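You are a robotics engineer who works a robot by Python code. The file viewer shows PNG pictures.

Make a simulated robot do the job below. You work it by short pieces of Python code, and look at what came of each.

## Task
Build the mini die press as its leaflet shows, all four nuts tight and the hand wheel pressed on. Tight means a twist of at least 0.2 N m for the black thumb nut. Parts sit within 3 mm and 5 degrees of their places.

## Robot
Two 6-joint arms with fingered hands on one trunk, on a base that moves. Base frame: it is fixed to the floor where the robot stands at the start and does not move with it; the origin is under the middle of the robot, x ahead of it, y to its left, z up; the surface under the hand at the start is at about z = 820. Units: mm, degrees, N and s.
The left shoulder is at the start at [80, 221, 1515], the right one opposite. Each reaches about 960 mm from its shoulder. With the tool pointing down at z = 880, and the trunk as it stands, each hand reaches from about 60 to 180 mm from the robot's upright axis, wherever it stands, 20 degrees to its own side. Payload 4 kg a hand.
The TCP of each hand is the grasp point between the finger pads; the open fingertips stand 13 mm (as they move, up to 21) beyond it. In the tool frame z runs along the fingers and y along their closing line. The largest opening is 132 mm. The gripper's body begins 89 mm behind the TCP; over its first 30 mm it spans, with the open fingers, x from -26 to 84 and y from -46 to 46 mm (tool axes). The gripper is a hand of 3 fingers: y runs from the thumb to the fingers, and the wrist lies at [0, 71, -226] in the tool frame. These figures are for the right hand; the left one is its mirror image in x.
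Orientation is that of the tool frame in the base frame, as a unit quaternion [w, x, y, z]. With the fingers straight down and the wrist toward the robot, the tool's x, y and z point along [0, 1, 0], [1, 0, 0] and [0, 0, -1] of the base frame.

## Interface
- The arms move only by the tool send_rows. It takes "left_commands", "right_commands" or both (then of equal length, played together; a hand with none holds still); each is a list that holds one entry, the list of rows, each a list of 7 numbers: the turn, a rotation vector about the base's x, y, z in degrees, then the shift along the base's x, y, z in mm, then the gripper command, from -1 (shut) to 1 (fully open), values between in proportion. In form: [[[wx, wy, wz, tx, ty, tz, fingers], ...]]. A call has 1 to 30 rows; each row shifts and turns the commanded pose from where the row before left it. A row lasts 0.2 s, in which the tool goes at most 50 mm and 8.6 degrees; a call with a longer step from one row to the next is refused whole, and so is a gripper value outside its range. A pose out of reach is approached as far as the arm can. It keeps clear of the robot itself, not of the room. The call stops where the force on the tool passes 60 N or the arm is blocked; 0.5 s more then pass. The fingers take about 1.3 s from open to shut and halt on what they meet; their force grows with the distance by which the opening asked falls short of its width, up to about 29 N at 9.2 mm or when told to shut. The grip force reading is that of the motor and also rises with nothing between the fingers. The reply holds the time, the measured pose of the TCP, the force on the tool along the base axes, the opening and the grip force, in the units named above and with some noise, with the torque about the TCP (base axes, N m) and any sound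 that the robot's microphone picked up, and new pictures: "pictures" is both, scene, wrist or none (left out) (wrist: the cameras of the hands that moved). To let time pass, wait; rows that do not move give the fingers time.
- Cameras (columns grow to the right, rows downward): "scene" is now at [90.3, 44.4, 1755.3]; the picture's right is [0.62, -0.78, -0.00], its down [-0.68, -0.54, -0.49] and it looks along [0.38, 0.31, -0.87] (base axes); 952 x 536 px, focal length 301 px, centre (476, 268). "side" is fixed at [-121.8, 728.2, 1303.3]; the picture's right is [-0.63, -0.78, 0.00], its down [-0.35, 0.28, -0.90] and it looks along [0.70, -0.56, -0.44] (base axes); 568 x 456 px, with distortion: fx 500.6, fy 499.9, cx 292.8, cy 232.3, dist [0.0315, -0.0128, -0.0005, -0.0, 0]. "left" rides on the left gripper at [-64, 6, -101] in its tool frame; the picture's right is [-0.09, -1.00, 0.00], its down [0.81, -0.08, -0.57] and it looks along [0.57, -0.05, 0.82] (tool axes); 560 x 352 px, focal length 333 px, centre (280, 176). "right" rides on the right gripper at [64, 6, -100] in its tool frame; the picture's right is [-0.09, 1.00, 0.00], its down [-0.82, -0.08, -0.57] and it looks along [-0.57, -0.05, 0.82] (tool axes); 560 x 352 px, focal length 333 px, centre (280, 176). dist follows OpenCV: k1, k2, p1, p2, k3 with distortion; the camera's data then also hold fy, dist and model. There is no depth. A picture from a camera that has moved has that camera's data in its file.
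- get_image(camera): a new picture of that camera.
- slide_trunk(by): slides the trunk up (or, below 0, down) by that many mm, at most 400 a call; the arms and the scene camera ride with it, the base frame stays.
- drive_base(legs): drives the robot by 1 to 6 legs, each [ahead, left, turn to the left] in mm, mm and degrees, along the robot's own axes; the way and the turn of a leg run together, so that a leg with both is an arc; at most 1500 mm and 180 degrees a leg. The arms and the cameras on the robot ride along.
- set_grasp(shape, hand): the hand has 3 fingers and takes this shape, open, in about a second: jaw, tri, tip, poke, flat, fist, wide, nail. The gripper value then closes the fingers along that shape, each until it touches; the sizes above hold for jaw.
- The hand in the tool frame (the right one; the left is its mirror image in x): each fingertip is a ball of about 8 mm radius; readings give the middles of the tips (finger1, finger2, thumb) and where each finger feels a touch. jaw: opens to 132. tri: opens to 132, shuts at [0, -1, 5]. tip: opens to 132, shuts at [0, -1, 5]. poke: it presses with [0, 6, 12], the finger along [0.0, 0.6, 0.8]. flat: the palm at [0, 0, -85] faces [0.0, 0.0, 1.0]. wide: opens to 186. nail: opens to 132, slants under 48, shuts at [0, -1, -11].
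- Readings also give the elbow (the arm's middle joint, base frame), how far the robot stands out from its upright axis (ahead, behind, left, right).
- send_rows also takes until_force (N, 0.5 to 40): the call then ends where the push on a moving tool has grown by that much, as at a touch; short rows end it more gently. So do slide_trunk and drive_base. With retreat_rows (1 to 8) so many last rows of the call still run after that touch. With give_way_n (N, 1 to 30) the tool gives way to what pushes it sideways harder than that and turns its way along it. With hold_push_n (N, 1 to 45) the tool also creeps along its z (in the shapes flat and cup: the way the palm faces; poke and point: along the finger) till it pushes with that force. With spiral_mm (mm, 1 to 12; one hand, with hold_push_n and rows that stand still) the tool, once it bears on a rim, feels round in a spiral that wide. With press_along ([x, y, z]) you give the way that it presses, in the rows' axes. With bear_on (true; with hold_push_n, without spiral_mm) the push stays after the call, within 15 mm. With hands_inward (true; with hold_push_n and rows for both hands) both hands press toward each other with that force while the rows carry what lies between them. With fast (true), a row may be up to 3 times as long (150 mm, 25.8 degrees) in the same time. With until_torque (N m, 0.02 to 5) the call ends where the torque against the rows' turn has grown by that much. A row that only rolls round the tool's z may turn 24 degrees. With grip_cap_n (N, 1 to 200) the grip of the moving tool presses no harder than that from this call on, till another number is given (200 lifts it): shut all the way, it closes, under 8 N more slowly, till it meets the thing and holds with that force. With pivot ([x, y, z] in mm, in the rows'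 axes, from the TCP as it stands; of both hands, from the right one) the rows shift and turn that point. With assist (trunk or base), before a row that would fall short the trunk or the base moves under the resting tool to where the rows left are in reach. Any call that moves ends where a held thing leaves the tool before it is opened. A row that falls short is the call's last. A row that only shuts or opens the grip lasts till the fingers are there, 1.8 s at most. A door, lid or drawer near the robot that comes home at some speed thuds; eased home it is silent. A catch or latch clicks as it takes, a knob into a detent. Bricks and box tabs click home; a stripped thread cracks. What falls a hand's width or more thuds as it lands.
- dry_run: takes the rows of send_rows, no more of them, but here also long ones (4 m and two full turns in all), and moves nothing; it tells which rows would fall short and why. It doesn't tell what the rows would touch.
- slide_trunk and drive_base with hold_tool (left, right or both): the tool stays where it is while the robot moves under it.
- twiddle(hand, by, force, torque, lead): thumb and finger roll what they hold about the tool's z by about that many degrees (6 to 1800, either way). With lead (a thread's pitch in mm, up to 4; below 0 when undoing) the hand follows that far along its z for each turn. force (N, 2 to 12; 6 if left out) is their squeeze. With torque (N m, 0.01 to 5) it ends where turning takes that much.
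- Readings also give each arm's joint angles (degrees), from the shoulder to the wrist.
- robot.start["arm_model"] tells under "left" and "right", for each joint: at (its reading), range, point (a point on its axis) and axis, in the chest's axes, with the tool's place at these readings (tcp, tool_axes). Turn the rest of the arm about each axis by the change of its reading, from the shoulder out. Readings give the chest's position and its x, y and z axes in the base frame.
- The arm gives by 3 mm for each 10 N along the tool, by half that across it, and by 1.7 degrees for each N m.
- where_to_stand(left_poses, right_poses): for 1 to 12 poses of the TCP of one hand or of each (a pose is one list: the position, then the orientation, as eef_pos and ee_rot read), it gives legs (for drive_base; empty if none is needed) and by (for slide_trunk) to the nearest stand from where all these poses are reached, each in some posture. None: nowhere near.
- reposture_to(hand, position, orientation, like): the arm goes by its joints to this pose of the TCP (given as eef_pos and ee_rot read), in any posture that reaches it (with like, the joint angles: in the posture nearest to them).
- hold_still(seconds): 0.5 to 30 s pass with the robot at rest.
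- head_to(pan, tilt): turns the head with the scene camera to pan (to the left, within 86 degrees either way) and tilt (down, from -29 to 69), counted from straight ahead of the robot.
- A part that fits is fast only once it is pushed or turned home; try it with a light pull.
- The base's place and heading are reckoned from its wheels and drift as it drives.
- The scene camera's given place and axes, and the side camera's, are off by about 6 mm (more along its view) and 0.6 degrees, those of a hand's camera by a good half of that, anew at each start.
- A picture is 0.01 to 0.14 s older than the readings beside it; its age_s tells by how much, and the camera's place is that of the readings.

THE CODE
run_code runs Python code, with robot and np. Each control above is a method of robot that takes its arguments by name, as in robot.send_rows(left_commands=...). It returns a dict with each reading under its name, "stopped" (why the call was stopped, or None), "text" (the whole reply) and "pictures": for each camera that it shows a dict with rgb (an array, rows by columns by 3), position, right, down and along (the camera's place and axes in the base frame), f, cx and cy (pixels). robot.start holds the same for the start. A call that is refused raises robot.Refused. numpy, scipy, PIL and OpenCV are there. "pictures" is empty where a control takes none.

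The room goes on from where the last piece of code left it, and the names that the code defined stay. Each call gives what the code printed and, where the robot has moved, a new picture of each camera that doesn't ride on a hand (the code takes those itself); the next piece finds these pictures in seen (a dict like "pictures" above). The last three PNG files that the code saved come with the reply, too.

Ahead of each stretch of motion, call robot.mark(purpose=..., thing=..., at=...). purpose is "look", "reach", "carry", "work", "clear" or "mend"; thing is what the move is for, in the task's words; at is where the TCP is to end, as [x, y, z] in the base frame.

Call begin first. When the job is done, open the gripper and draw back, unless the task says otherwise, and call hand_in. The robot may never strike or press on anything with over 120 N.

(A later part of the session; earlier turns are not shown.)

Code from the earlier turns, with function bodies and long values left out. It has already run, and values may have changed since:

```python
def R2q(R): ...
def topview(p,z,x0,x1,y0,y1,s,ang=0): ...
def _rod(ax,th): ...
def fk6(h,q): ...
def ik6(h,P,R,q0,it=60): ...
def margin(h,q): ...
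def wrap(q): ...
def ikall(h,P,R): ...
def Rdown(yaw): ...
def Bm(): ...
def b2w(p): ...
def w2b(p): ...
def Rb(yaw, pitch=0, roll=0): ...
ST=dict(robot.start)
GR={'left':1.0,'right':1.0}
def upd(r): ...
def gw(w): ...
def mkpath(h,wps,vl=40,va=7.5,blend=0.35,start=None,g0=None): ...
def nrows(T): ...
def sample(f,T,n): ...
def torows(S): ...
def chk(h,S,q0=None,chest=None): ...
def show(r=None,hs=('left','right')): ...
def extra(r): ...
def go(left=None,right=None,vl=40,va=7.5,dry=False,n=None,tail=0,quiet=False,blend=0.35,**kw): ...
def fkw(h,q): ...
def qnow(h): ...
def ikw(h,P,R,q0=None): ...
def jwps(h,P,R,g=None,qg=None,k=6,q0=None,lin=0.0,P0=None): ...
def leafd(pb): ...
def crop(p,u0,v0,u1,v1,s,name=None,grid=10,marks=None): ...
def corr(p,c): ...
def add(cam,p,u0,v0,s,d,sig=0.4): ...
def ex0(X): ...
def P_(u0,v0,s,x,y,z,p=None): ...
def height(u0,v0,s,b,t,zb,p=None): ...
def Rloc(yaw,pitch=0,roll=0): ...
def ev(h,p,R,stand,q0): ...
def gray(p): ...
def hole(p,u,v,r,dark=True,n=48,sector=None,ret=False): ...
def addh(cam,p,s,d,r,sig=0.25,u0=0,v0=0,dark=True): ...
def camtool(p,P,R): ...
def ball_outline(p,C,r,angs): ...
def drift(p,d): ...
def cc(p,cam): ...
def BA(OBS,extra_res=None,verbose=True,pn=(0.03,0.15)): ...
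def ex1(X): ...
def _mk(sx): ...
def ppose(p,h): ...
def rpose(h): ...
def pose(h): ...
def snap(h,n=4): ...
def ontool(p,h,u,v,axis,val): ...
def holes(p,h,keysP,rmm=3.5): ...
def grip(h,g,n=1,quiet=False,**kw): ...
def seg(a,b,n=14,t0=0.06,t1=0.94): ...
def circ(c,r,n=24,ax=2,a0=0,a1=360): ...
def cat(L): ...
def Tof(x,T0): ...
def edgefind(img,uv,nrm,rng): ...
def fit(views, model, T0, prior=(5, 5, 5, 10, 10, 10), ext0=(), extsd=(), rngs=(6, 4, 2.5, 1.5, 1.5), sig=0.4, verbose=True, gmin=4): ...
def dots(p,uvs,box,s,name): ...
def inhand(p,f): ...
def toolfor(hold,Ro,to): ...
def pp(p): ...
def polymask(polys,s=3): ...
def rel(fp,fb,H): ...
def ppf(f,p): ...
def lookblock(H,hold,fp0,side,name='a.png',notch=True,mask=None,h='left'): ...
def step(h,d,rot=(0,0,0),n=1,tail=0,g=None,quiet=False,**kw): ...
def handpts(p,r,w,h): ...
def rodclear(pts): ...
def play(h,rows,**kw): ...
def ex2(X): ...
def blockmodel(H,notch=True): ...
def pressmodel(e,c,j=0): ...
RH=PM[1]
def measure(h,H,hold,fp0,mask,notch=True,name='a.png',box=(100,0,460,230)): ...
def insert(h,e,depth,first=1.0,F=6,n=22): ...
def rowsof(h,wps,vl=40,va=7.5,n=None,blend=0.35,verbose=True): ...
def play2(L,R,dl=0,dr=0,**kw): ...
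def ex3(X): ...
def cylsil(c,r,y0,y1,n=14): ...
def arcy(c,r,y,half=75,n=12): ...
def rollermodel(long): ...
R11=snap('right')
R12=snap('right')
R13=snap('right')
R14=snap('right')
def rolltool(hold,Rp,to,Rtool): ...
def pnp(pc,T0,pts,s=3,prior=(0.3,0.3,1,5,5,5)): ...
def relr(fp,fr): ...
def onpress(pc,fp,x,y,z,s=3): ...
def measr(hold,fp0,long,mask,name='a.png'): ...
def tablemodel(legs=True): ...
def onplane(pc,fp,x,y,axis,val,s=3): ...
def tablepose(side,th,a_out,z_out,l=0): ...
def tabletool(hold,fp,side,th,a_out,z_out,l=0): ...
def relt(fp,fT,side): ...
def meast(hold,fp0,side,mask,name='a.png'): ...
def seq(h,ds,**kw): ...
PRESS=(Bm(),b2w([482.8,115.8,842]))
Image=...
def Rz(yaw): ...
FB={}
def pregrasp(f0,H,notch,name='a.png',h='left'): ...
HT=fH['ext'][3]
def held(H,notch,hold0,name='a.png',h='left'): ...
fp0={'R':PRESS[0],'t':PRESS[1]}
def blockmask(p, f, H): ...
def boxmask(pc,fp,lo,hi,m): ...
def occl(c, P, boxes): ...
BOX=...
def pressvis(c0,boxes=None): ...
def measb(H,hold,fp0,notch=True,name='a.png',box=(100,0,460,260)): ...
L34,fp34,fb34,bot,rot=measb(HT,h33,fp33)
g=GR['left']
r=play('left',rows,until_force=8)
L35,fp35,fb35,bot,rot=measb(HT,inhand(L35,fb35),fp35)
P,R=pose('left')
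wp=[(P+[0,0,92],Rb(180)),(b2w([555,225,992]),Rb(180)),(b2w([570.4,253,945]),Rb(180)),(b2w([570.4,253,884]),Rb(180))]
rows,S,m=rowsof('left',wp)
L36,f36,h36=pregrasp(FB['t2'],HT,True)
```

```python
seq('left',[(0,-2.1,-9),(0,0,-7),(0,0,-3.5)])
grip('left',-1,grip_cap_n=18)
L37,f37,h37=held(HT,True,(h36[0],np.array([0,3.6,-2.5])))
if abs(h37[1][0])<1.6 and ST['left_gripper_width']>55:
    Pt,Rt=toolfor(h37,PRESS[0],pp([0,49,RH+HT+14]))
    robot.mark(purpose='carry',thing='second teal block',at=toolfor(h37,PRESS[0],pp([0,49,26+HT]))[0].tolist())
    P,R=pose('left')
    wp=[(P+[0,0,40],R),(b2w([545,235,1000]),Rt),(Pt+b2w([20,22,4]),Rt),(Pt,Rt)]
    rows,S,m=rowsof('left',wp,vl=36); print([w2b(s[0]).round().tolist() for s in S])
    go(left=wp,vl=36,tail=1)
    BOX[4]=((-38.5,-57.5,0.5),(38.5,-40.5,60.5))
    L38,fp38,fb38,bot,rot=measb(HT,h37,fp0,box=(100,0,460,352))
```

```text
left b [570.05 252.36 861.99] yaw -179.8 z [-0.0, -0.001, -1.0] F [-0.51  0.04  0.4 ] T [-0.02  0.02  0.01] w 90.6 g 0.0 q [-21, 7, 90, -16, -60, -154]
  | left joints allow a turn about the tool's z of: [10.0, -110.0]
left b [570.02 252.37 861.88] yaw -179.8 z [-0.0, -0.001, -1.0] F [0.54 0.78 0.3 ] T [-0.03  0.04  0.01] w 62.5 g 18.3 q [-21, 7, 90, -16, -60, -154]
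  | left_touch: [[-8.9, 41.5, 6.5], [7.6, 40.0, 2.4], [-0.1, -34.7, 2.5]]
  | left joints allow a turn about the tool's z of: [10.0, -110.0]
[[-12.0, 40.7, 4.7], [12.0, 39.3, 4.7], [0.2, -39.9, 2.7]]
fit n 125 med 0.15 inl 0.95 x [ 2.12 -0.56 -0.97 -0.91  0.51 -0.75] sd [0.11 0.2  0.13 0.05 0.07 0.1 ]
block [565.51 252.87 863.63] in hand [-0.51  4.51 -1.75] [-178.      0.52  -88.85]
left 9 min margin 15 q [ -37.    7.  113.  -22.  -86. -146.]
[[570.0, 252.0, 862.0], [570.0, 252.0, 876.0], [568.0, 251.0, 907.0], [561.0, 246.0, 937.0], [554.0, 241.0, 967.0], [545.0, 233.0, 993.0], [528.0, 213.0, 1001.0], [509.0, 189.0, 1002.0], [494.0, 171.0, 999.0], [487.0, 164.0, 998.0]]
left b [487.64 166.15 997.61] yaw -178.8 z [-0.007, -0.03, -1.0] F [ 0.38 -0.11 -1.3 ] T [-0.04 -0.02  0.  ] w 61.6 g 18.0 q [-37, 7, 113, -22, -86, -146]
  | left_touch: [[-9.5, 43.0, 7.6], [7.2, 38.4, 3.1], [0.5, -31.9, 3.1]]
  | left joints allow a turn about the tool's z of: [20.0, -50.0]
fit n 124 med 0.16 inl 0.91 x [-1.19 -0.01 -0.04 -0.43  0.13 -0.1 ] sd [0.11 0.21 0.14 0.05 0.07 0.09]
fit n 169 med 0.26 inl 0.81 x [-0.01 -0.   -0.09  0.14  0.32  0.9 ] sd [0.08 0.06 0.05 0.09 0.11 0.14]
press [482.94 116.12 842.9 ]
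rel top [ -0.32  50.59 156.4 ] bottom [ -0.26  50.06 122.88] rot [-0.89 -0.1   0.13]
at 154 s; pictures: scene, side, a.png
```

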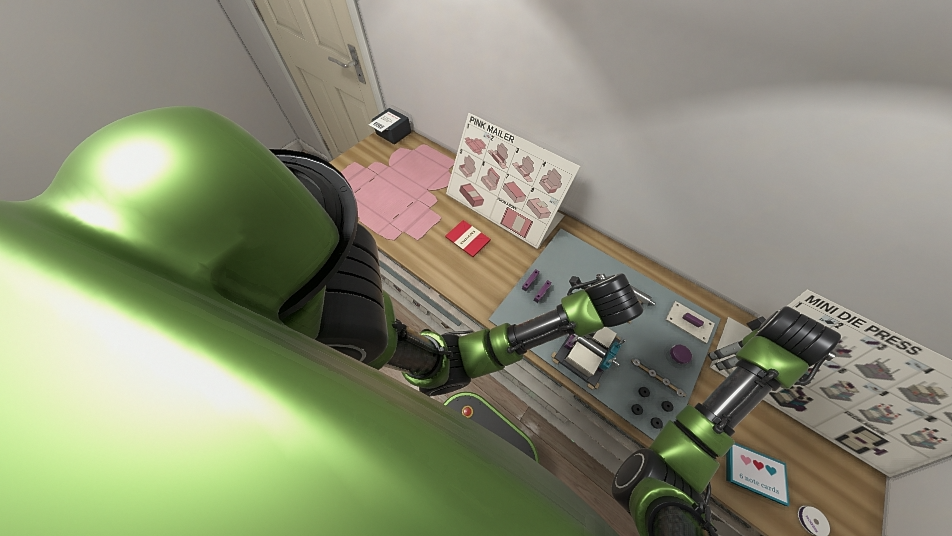

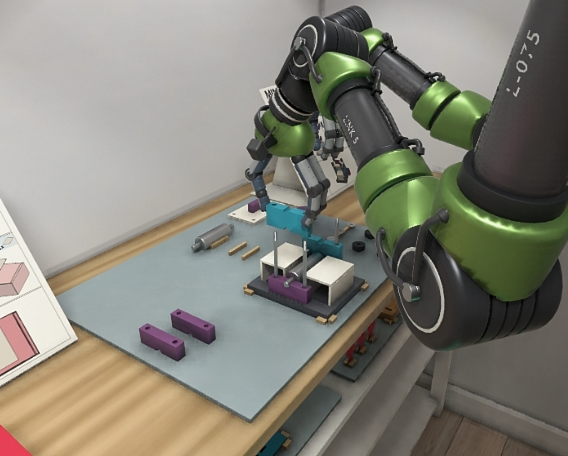

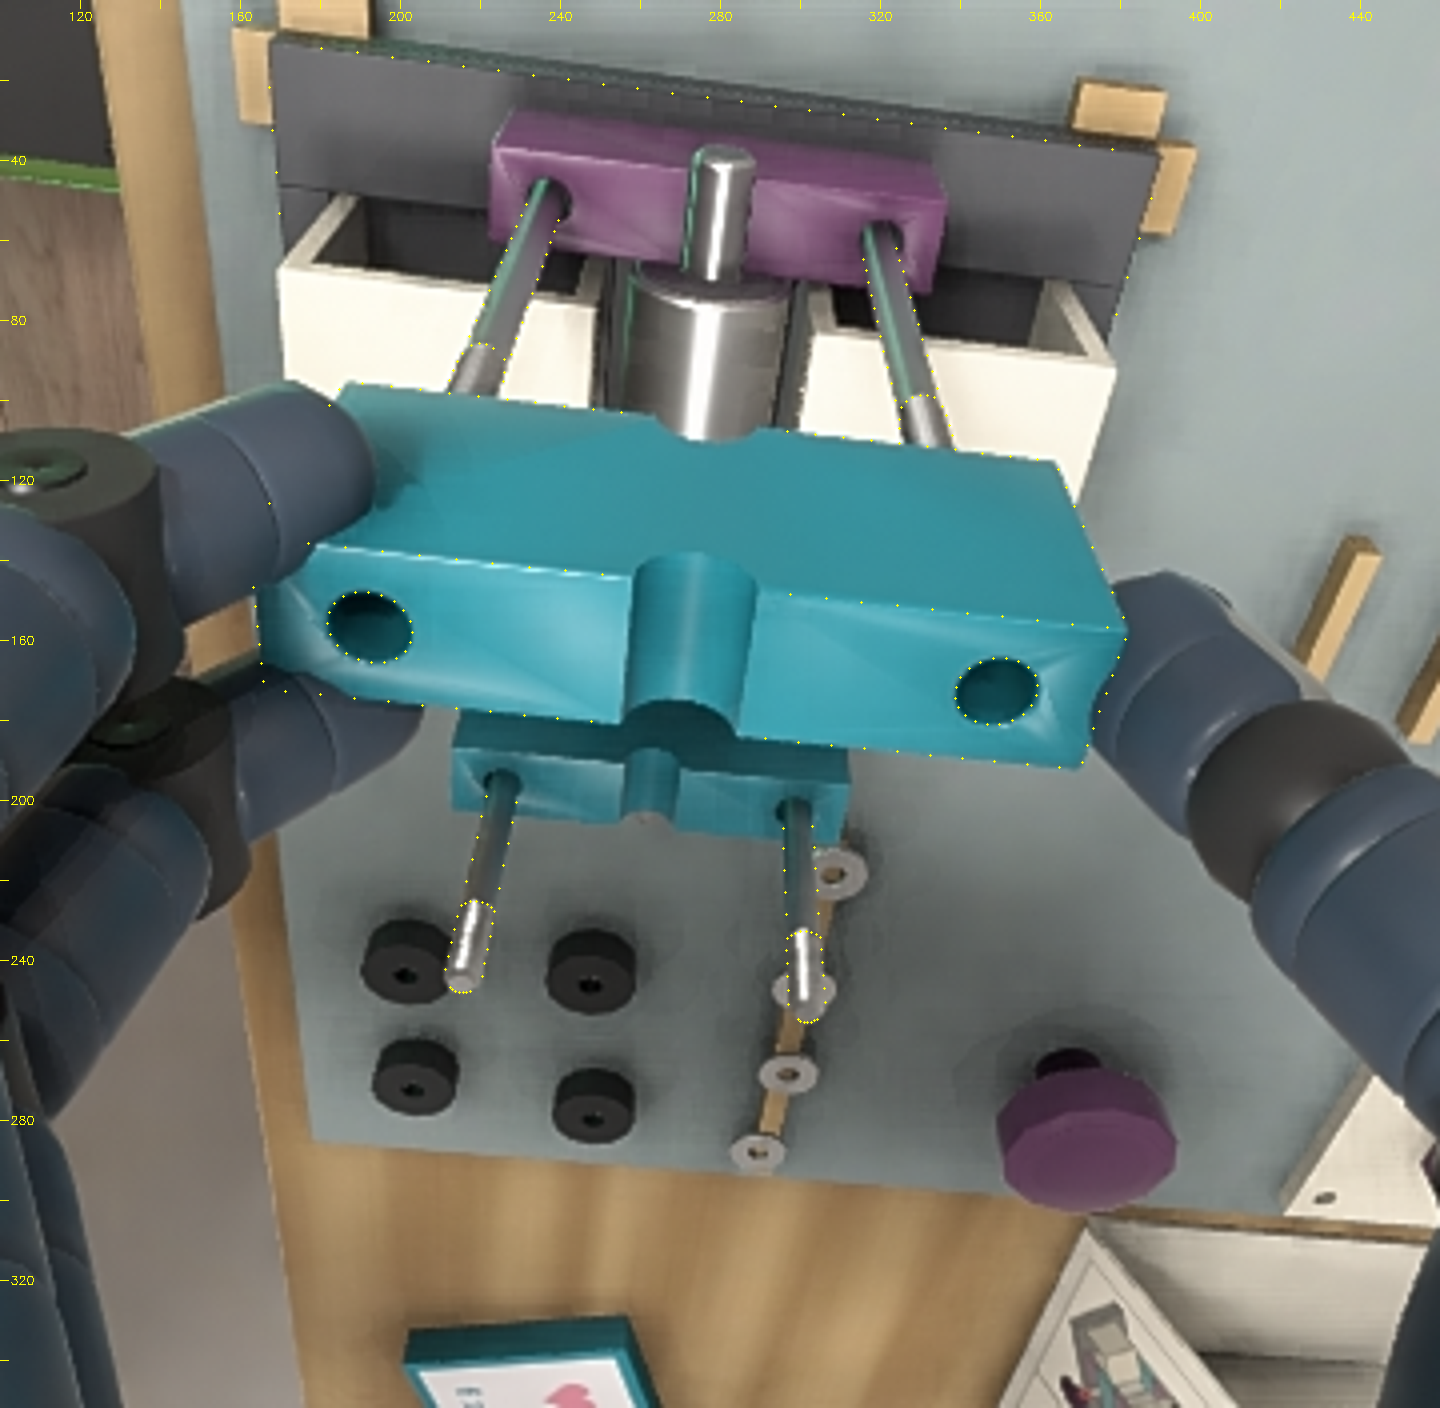

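```python
g=GR['left']
r=play('left',[[*map(float,b2w([0.9,0,0])),*map(float,b2w([0.2,-1.2,-6])),g],[0,0,0,0,0,-3,g],[0,0,0,0,0,0,g]])
L39,fp39,fb39,bot,rot=measb(HT,inhand(L38,fb38),fp38,box=(100,0,460,352))
e=np.array([0,49])-bot[:2]; print(e)
if np.abs(e).max()<1.5:
    r=insert('left',e,bot[2]-26+3.5,first=1.5,F=8,n=22)
    p=snap('left'); crop(p,0,0,560,352,2.6,'b.png')
```

```text
fit n 123 med 0.14 inl 0.91 x [-0.03 -0.09  0.06 -0.03  0.03  0.03] sd [0.11 0.19 0.13 0.05 0.07 0.1 ]
fit n 164 med 0.21 inl 0.82 x [-0.07  0.01  0.03  0.64 -0.64 -0.17] sd [0.07 0.07 0.04 0.09 0.09 0.12]
press [483.58 115.48 842.73]
rel top [ -0.1   47.51 147.62] bottom [  0.01  47.43 114.1 ] rot [-0.13 -0.18 -0.3 ]
[-0.01  1.57]
at 155 s; pictures: scene, side, a.png
```

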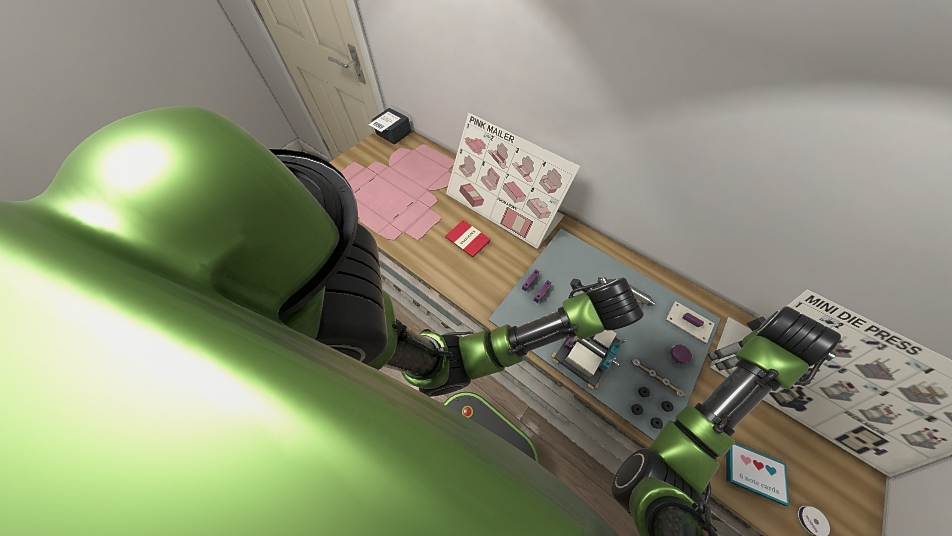

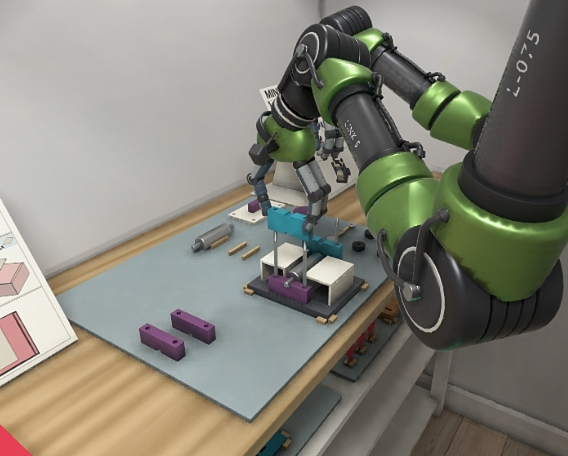

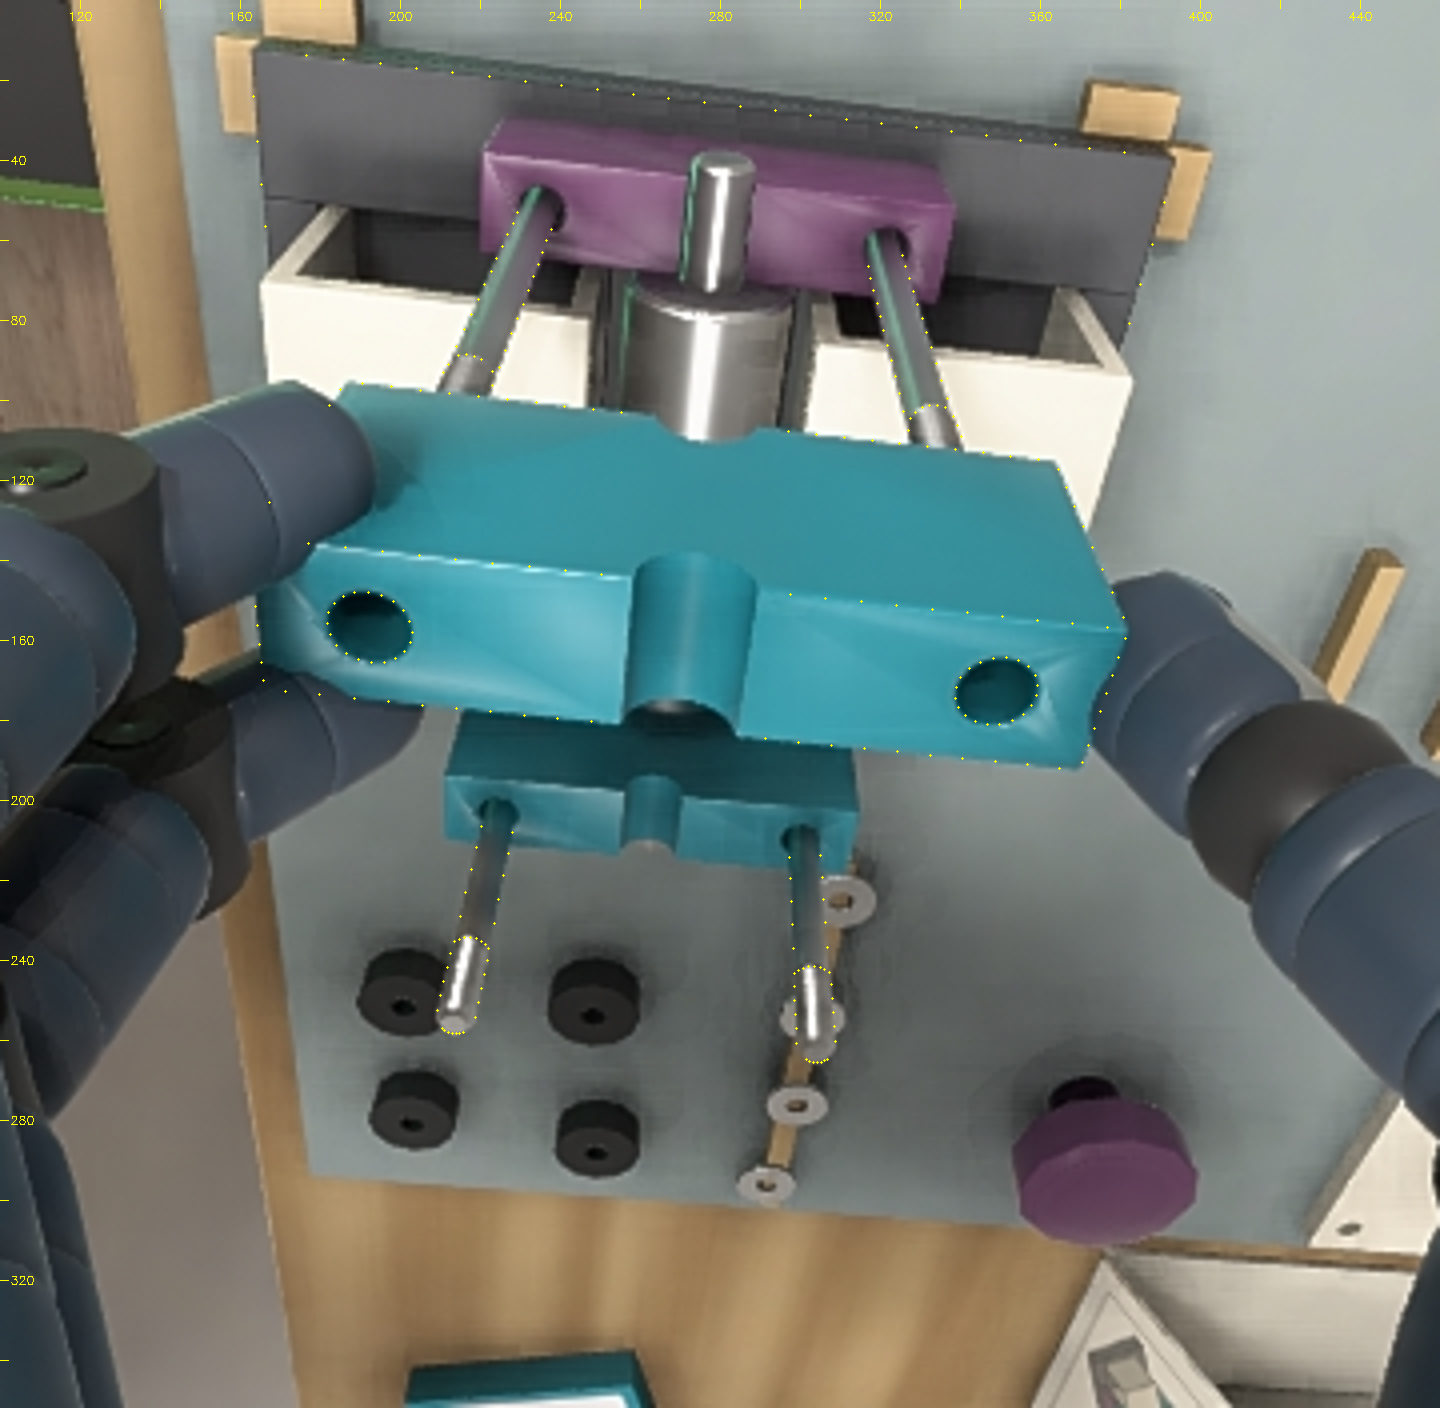

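```python
r=insert('left',(0,2.0),bot[2]-26+3.5,first=1.0,F=8,n=22)
p=snap('left'); crop(p,0,0,560,352,2.6,'a.png')
```

```text
left b [486.12 164.72 900.76] yaw -179.1 z [-0.01, -0.019, -1.0] F [ 2.35 -1.94  3.3 ] T [0.06 0.05 0.06] w 61.2 g 17.6 q [-37, 3, 101, -24, -72, -140]
  | left_touch: [[-8.9, 42.2, 8.3], [6.9, 39.0, 2.3], [0.6, -33.3, 4.4]]
  | left joints allow a turn about the tool's z of: [20.0, -70.0]
at 161 s; pictures: scene, side, a.png
```

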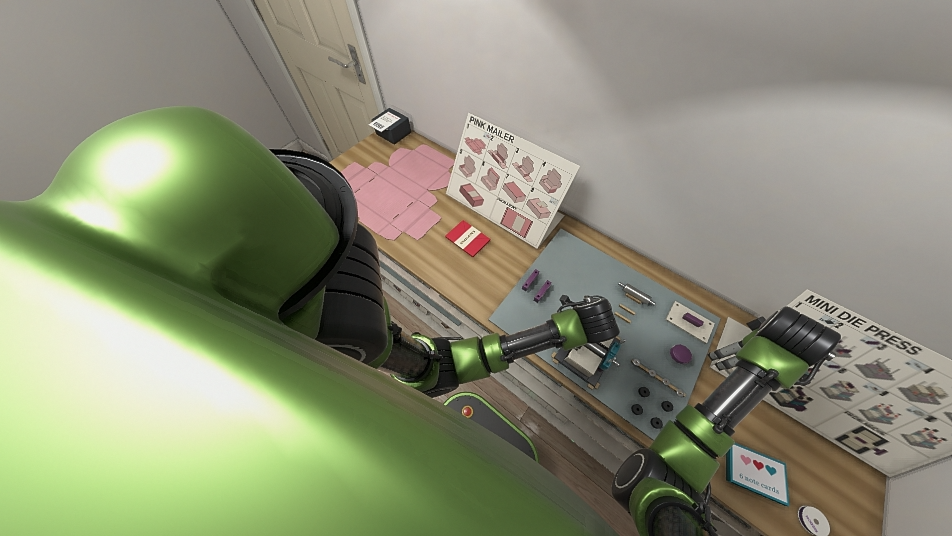

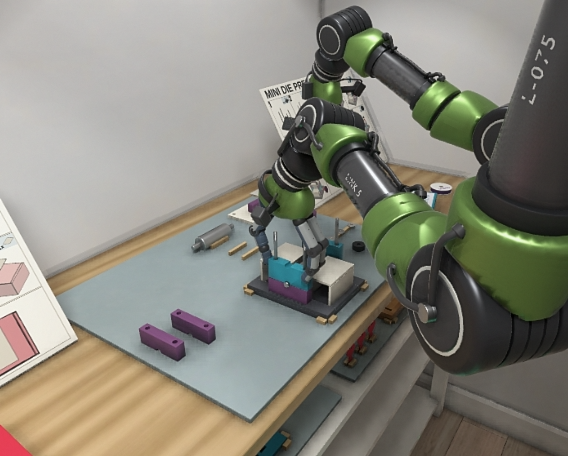

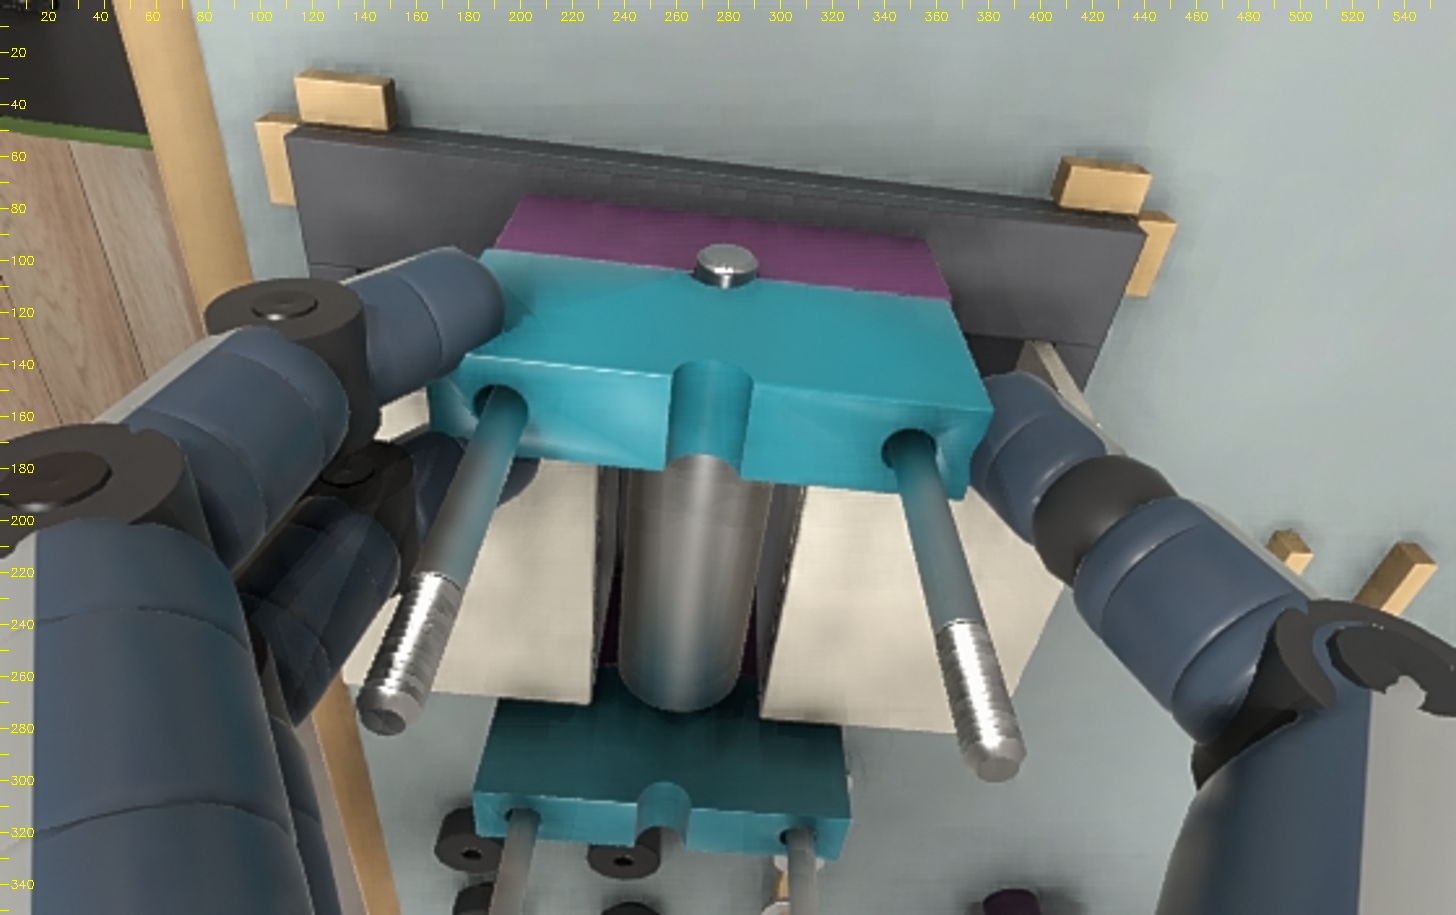

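```python
for k in [7,9,10,11,12,13,14,15]:
    p_=globals()['R%d'%k]; f_=globals()['fr%d'%k]; hh=inhand(p_,f_); Rr=Bm().T@p_['R']
    print(k,'tcp',w2b(p_['P']),'z',Rr[:,2].round(3),'roller',w2b(f_['t']),'hold',hh[1],'w',p_['w'],'tips',p_['tips'].tolist())
Sx=snap('scene'); Dx=snap('side'); cs=cc(Sx,'scene'); cd=cc(Dx,'side')
crop(Dx,180,205,280,275,10,'a.png')
Image.fromarray(np.vstack([np.hstack([crop(R11,100,40,460,300,2),crop(R12,100,40,460,300,2)]),np.hstack([crop(R13,100,40,460,300,2),crop(R14,100,40,460,300,2)])])).save('b.png')
print(w2b(pose('right')[0]))
```

```text
7 tcp [655.28  75.52 871.57] z [-0.  0. -1.] roller [656.14  78.82 858.17] hold [-3.28 -0.92 13.41] w 6.3 tips [[12.9, 11.8, 4.8], [-12.0, 12.0, 4.7], [0.0, -12.6, 4.7]]
9 tcp [652.86  79.11 852.73] z [-0.03  0.   -1.  ] roller [652.38  79.12 841.68] hold [ 0.01  0.11 11.06] w 24.1 tips [[12.7, 18.9, 5.0], [-12.8, 19.3, 4.7], [-0.5, -17.1, 2.3]]
10 tcp [652.25  78.   869.98] z [-0.03  0.   -1.  ] roller [652.54  78.09 857.06] hold [-0.09 -0.71 12.9 ] w 22.6 tips [[12.7, 18.0, 4.5], [-11.4, 17.1, 4.5], [-0.5, -17.1, 2.3]]
11 tcp [652.46  78.32 870.05] z [-0.03 -0.   -1.  ] roller [653.65  82.32 845.47] hold [-3.99 -2.01 24.53] w 0.0 tips [[12.1, 1.4, 1.9], [-12.9, -0.1, 2.7], [-0.7, 1.3, -0.3]]
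12 tcp [652.25 125.99 851.63] z [-0.03  0.   -1.  ] roller [653.22 126.55 840.98] hold [-0.55 -1.33 10.61] w 23.7 tips [[11.9, 17.9, 5.1], [-11.4, 18.5, 5.1], [0.2, -19.7, 2.9]]
13 tcp [655.18 124.41 841.12] z [-0.03  0.   -1.  ] roller [654.22 126.96 840.28] hold [-2.55  0.92  0.87] w 23.8 tips [[11.7, 20.6, 5.5], [-12.2, 20.4, 4.4], [0.0, -17.7, 2.9]]
14 tcp [654.44 122.31 869.6 ] z [-0.03  0.   -1.  ] roller [653.56 124.88 868.69] hold [-2.56  0.85  0.94] w 23.7 tips [[11.7, 20.6, 5.5], [-12.2, 20.4, 4.4], [0.0, -17.7, 2.9]]
15 tcp [483.81 112.85 892.39] z [-0.02  0.   -1.  ] roller [483.05 115.39 892.47] hold [-2.56  0.7  -0.06] w 23.8 tips [[11.7, 20.6, 5.5], [-11.5, 19.5, 5.1], [0.0, -17.7, 2.9]]
[ 600.53 -126.85  995.9 ]
at 161 s; pictures: a.png, b.png
```

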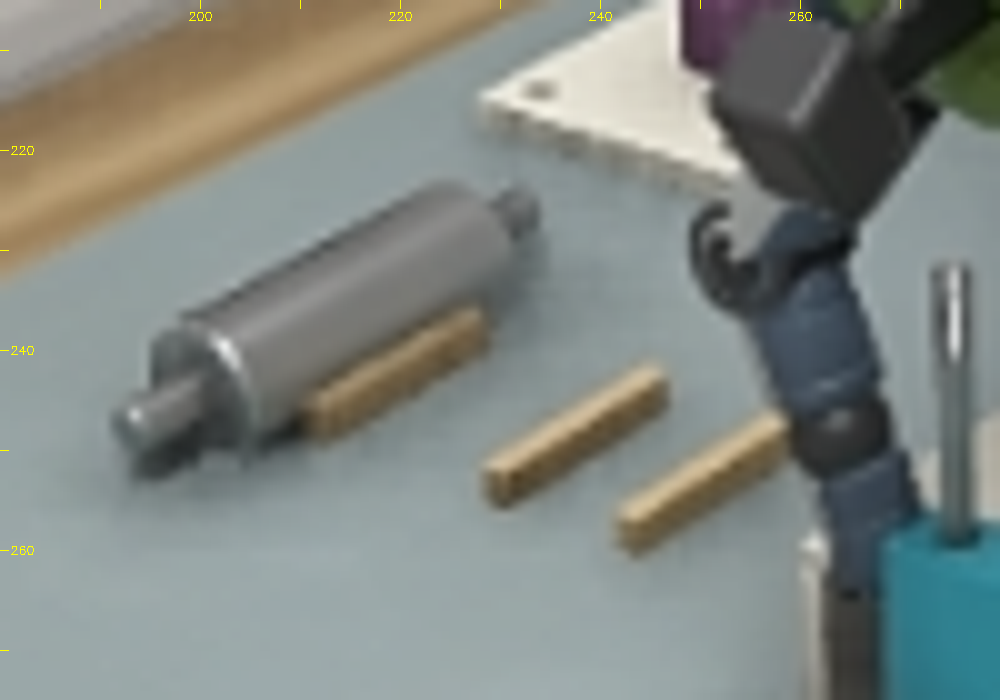

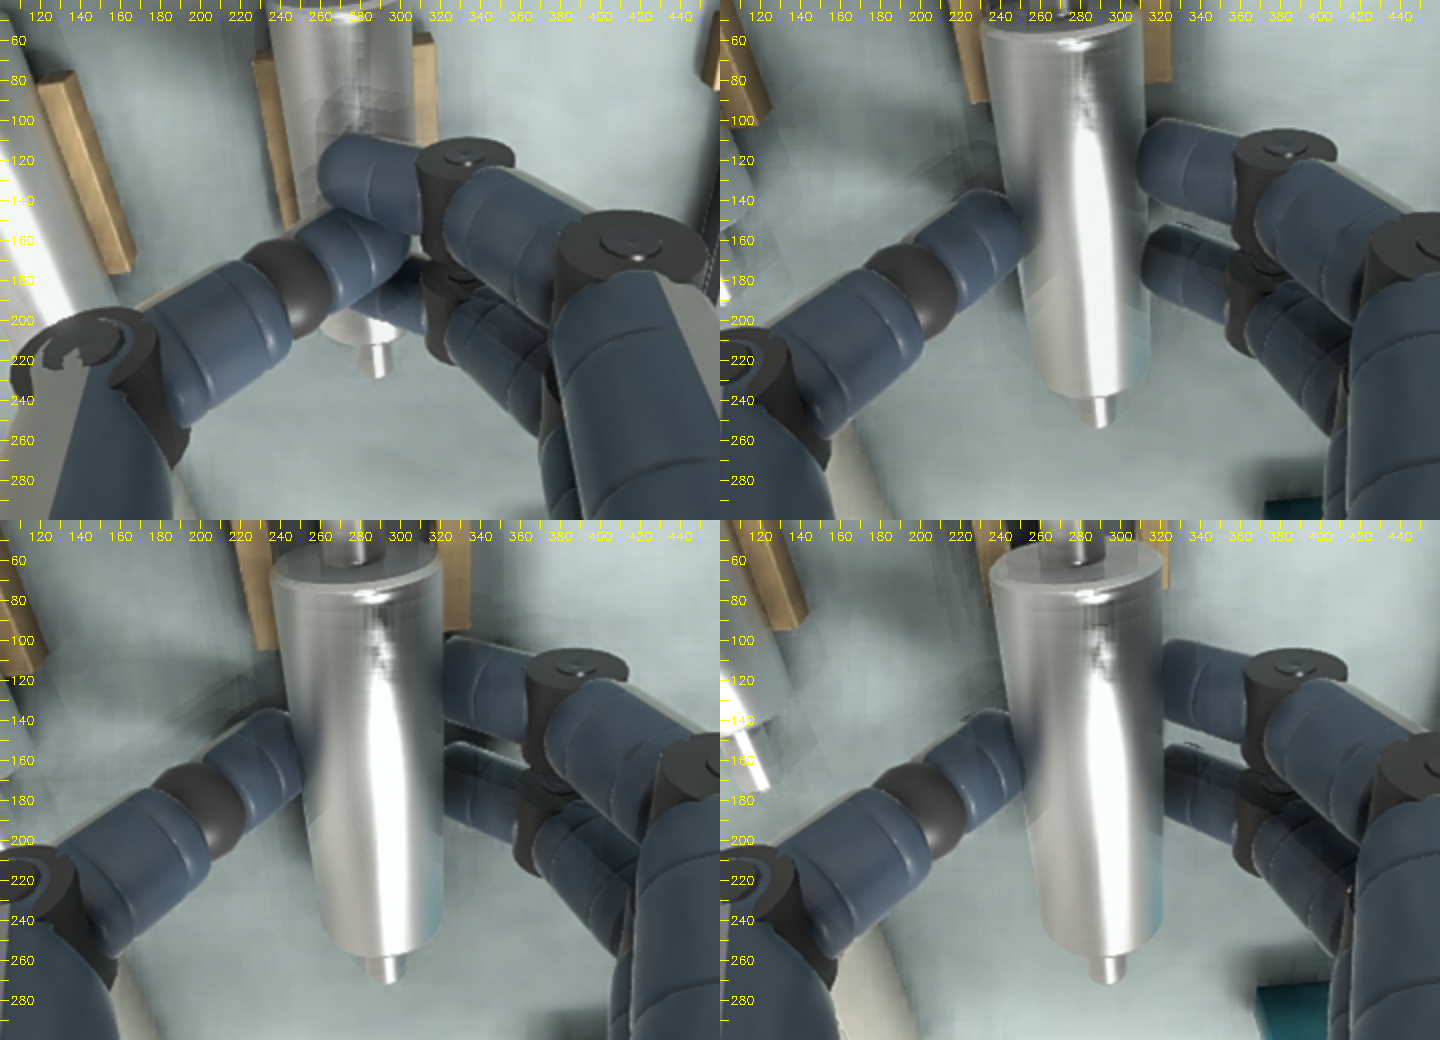

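```python
frs=fit([cs,cd],rollermodel(False),(Rz(0),b2w([733,77,841.2])),prior=(0.1,0.01,3,3,3,0.5),rngs=(2.5,1.5,1.2))
Rr=Bm().T@frs['R']; print(w2b(frs['t']),np.degrees(np.arctan2(Rr[1,0],Rr[0,0])))
dots(Dx,[frs['uv'][1]],(180,205,280,275),10,'a.png')
P,R=pose('left')
g0=GR['left']; GR['left']=gw(92)
wl=[(P+[0,0,92],Rb(180)),(b2w([548,285,992]),Rb(180)),(b2w([561.2,313.3,940]),Rb(180)),(b2w([561.2,313.3,876]),Rb(180))]
Lr,SL,m=rowsof('left',wl); GR['left']=g0
wr=[(b2w([715,50,975]),Rb(175,-2),gw(42)),(b2w([733,77,915]),Rb(180,-2)),(b2w([733,77,874]),Rb(180,-2))]
Rr_,SR,m=rowsof('right',wr); print(chk('right',SR)[0])
for p_ in [(733,77,851),(733,124,851),(733,124,841),(700,124,990),(483,115.7,990),(483,115.7,902)]:
    q,ok=ikw('right',b2w(p_),Rb(180,-2),np.array([10,20,80,-16,-70,-165.])); print(p_,q.round(),ok,margin('right',q))
```

```text
fit n 259 med 0.32 inl 0.7 x [-0.05  0.   -0.16 -0.01 -0.52  0.65] sd [0.12 0.01 0.31 0.37 0.34 0.32]
[732.99  76.48 841.85] -0.15902391815068861
left 11 min margin 6 q [ -13.    3.   97.  -10.  -61. -164.]
right 11 min margin 5 q [ -11.   35.   51.   -9.  -49. -166.]
[14, 13, 13, 12, 11, 9, 8, 6, 6, 5, 6, 6]
(733, 77, 851) [ -11.   36.   45.  -10.  -44. -164.] True 7.536782833711214
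(733, 124, 851) [ -16.   39.   39.  -14.  -42. -157.] True 14.581638549176859
(733, 124, 841) [ -16.   40.   35.  -15.  -40. -156.] True 15.637685826011278
(700, 124, 990) [ -17.   31.   77.  -10.  -71. -164.] True 8.228313906584333
(483, 115.7, 990) [ -25.    0.  120.  -15.  -85. -159.] True 13.13918075221062
(483, 115.7, 902) [ -25.   -4.  109.  -16.  -71. -155.] True 17.187970818261505
at 161 s; pictures: a.png
```

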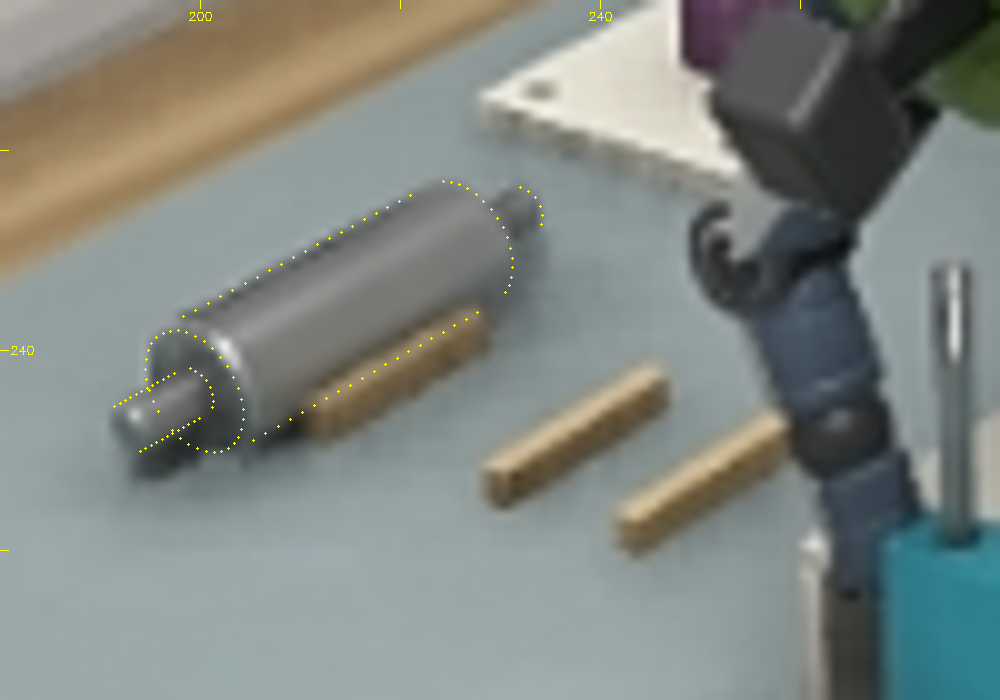

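```python
robot.mark(purpose='clear',thing='second teal block',at=b2w([486,165,992]).tolist())
grip('left',gw(92),quiet=True)
P,R=pose('left')
wl=[(P+[0,0,92],Rb(180)),(b2w([548,283,992]),Rb(180)),(b2w([561.2,312,940]),Rb(180)),(b2w([561.2,312,880]),Rb(180))]
Lr,SL,m=rowsof('left',wl)
wr=[(b2w([715,50,975]),Rb(175,-2),gw(42)),(b2w([733,76.5,915]),Rb(180,-2)),(b2w([733,76.5,874]),Rb(180,-2))]
Rr_,SR,m=rowsof('right',wr)
robot.mark(purpose='reach',thing='short roller (right hand) and first purple cap (left hand)',at=b2w([733,76.5,851.5]).tolist())
play2(Lr,Rr_+[[0,0,0,0,0,0,Rr_[-1][6]]],dr=2)
R16=snap('right'); pc=cc(R16,'right')
fr16=fit([pc],rollermodel(False),(frs['R'],frs['t']),prior=(0.3,0.01,2,3,3,2),rngs=(7,4,2.5,1.5))
hh=inhand(R16,fr16); print(w2b(fr16['t']),hh[1],hh[0][:,1]); dots(R16,fr16['uv'],(0,0,560,352),2.6,'a.png')
```

```text
left 11 min margin 7 q [ -14.    3.   97.  -10.  -62. -164.]
right 11 min margin 5 q [ -11.   35.   51.   -9.  -48. -166.]
left b [564.14 311.06 877.73] yaw -179.9 z [0.003, 0.003, -1.0] F [-0.14  0.25 -0.2 ] T [ 0.02 -0.02  0.01] w 90.6 g 0.0 q [-14, 3, 97, -11, -61, -163]
right b [735.33  79.11 873.68] yaw -179.8 z [-0.033, -0.001, -0.999] F [-1.07 -0.1  -0.5 ] T [-0.01 -0.03  0.03] w 42.0 g 0.0 q [-11, 35, 51, -9, -48, -166]
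  | left joints allow a turn about the tool's z of: [0.0, -100.0]
  | right joints allow a turn about the tool's z of: [50.0, 0.0]
fit n 106 med 0.16 inl 0.94 x [0.05 0.   0.3  0.56 1.91 0.  ] sd [0.15 0.01 0.06 0.03 0.08 0.2 ]
[733.55  78.38 841.85] [ 0.68  0.72 31.87] [-1. -0. -0.]
at 168 s; pictures: scene, side, a.png
```

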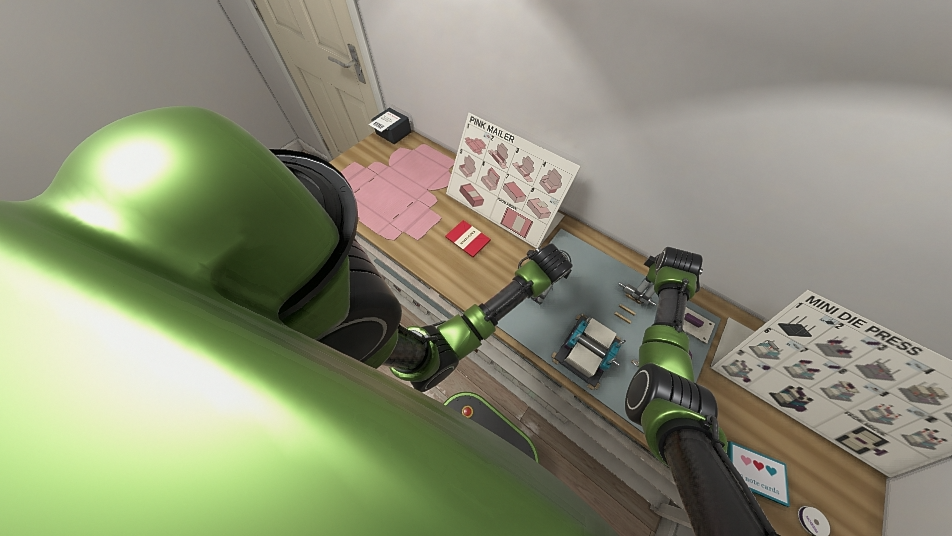

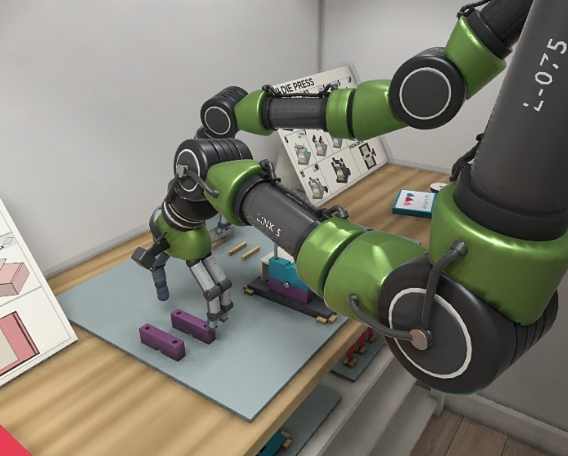

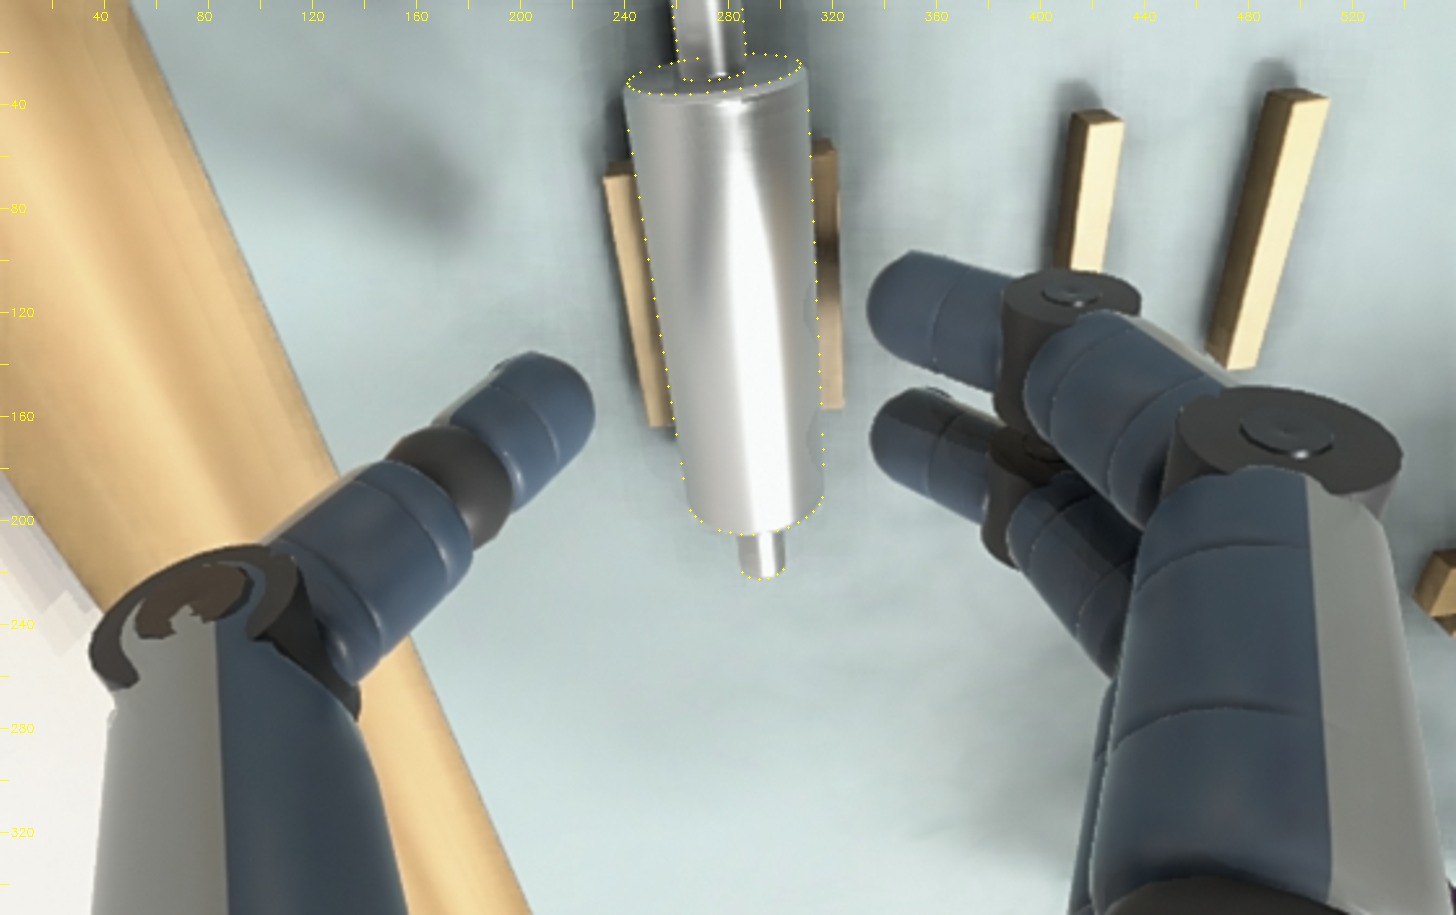

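```python
robot.mark(purpose='reach',thing='short roller',at=b2w([734,78.4,852.4]).tolist())
seq('right',[(-1.0,-0.6,-11),(-0.3,0,-7),(0,0,-3.2)])
grip('right',-1,grip_cap_n=16)
robot.mark(purpose='work',thing='short roller: slide it out of its cradle',at=b2w([734,126,852.4]).tolist())
r=seq('right',[(0,6,0),(0,13,0),(0,14,0),(0,10,0),(0,4.5,0),(0,0,0)])
R17=snap('right'); pc=cc(R17,'right')
fr17=fit([pc],rollermodel(False),(R17['R']@hh[0],R17['P']+R17['R']@[0,-0.5,10.6]),prior=(0.3,0.01,2,3,3,2),rngs=(7,4,2.5,1.5))
hh=inhand(R17,fr17); print(w2b(fr17['t']),hh[1],hh[0][:,1]); dots(R17,fr17['uv'],(0,0,560,352),2.6,'a.png')
```

```text
right b [733.41  76.82 854.23] yaw -179.9 z [-0.032, -0.002, -0.999] F [ 0.01 -0.32  0.3 ] T [-0.01 -0.01 -0.01] w 42.0 g 0.0 q [-11, 36, 46, -9, -44, -165]
  | right joints allow a turn about the tool's z of: [40.0, 0.0]
right b [733.32  77.   854.11] yaw -179.8 z [-0.032, -0.002, -0.999] F [ 0.51 -0.04  0.3 ] T [-0.04 -0.01  0.02] w 21.8 g 16.5 q [-11, 36, 46, -9, -44, -165]
  | right_touch: [[12.3, 14.5, 7.2], [-11.4, 13.9, 7.2], [0.1, -12.2, 5.7]]
  | right joints allow a turn about the tool's z of: [40.0, 0.0]
[[12.2, 18.9, 5.1], [-11.8, 18.4, 5.0], [0.2, -16.8, 3.6]]
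right b [733.16 123.67 854.34] yaw -179.8 z [-0.032, -0.002, -1.0] F [ 0.96 -2.05  1.4 ] T [-0.05 -0.02  0.05] w 21.4 g 16.8 q [-16, 38, 42, -14, -43, -158]
  | right_touch: [[11.0, 12.8, 6.5], [-11.9, 13.6, 6.9], [0.0, -11.6, 5.6]]
  | right joints allow a turn about the tool's z of: [30.0, 0.0]
fit n 111 med 0.2 inl 0.88 x [-0.04 -0.    0.11 -0.36  0.12 -2.22] sd [0.13 0.01 0.06 0.04 0.08 0.17]
[732.97 123.77 841.51] [-0.12 -0.21 12.83] [-1.  0. -0.]
at 172 s; pictures: scene, side, a.png
```

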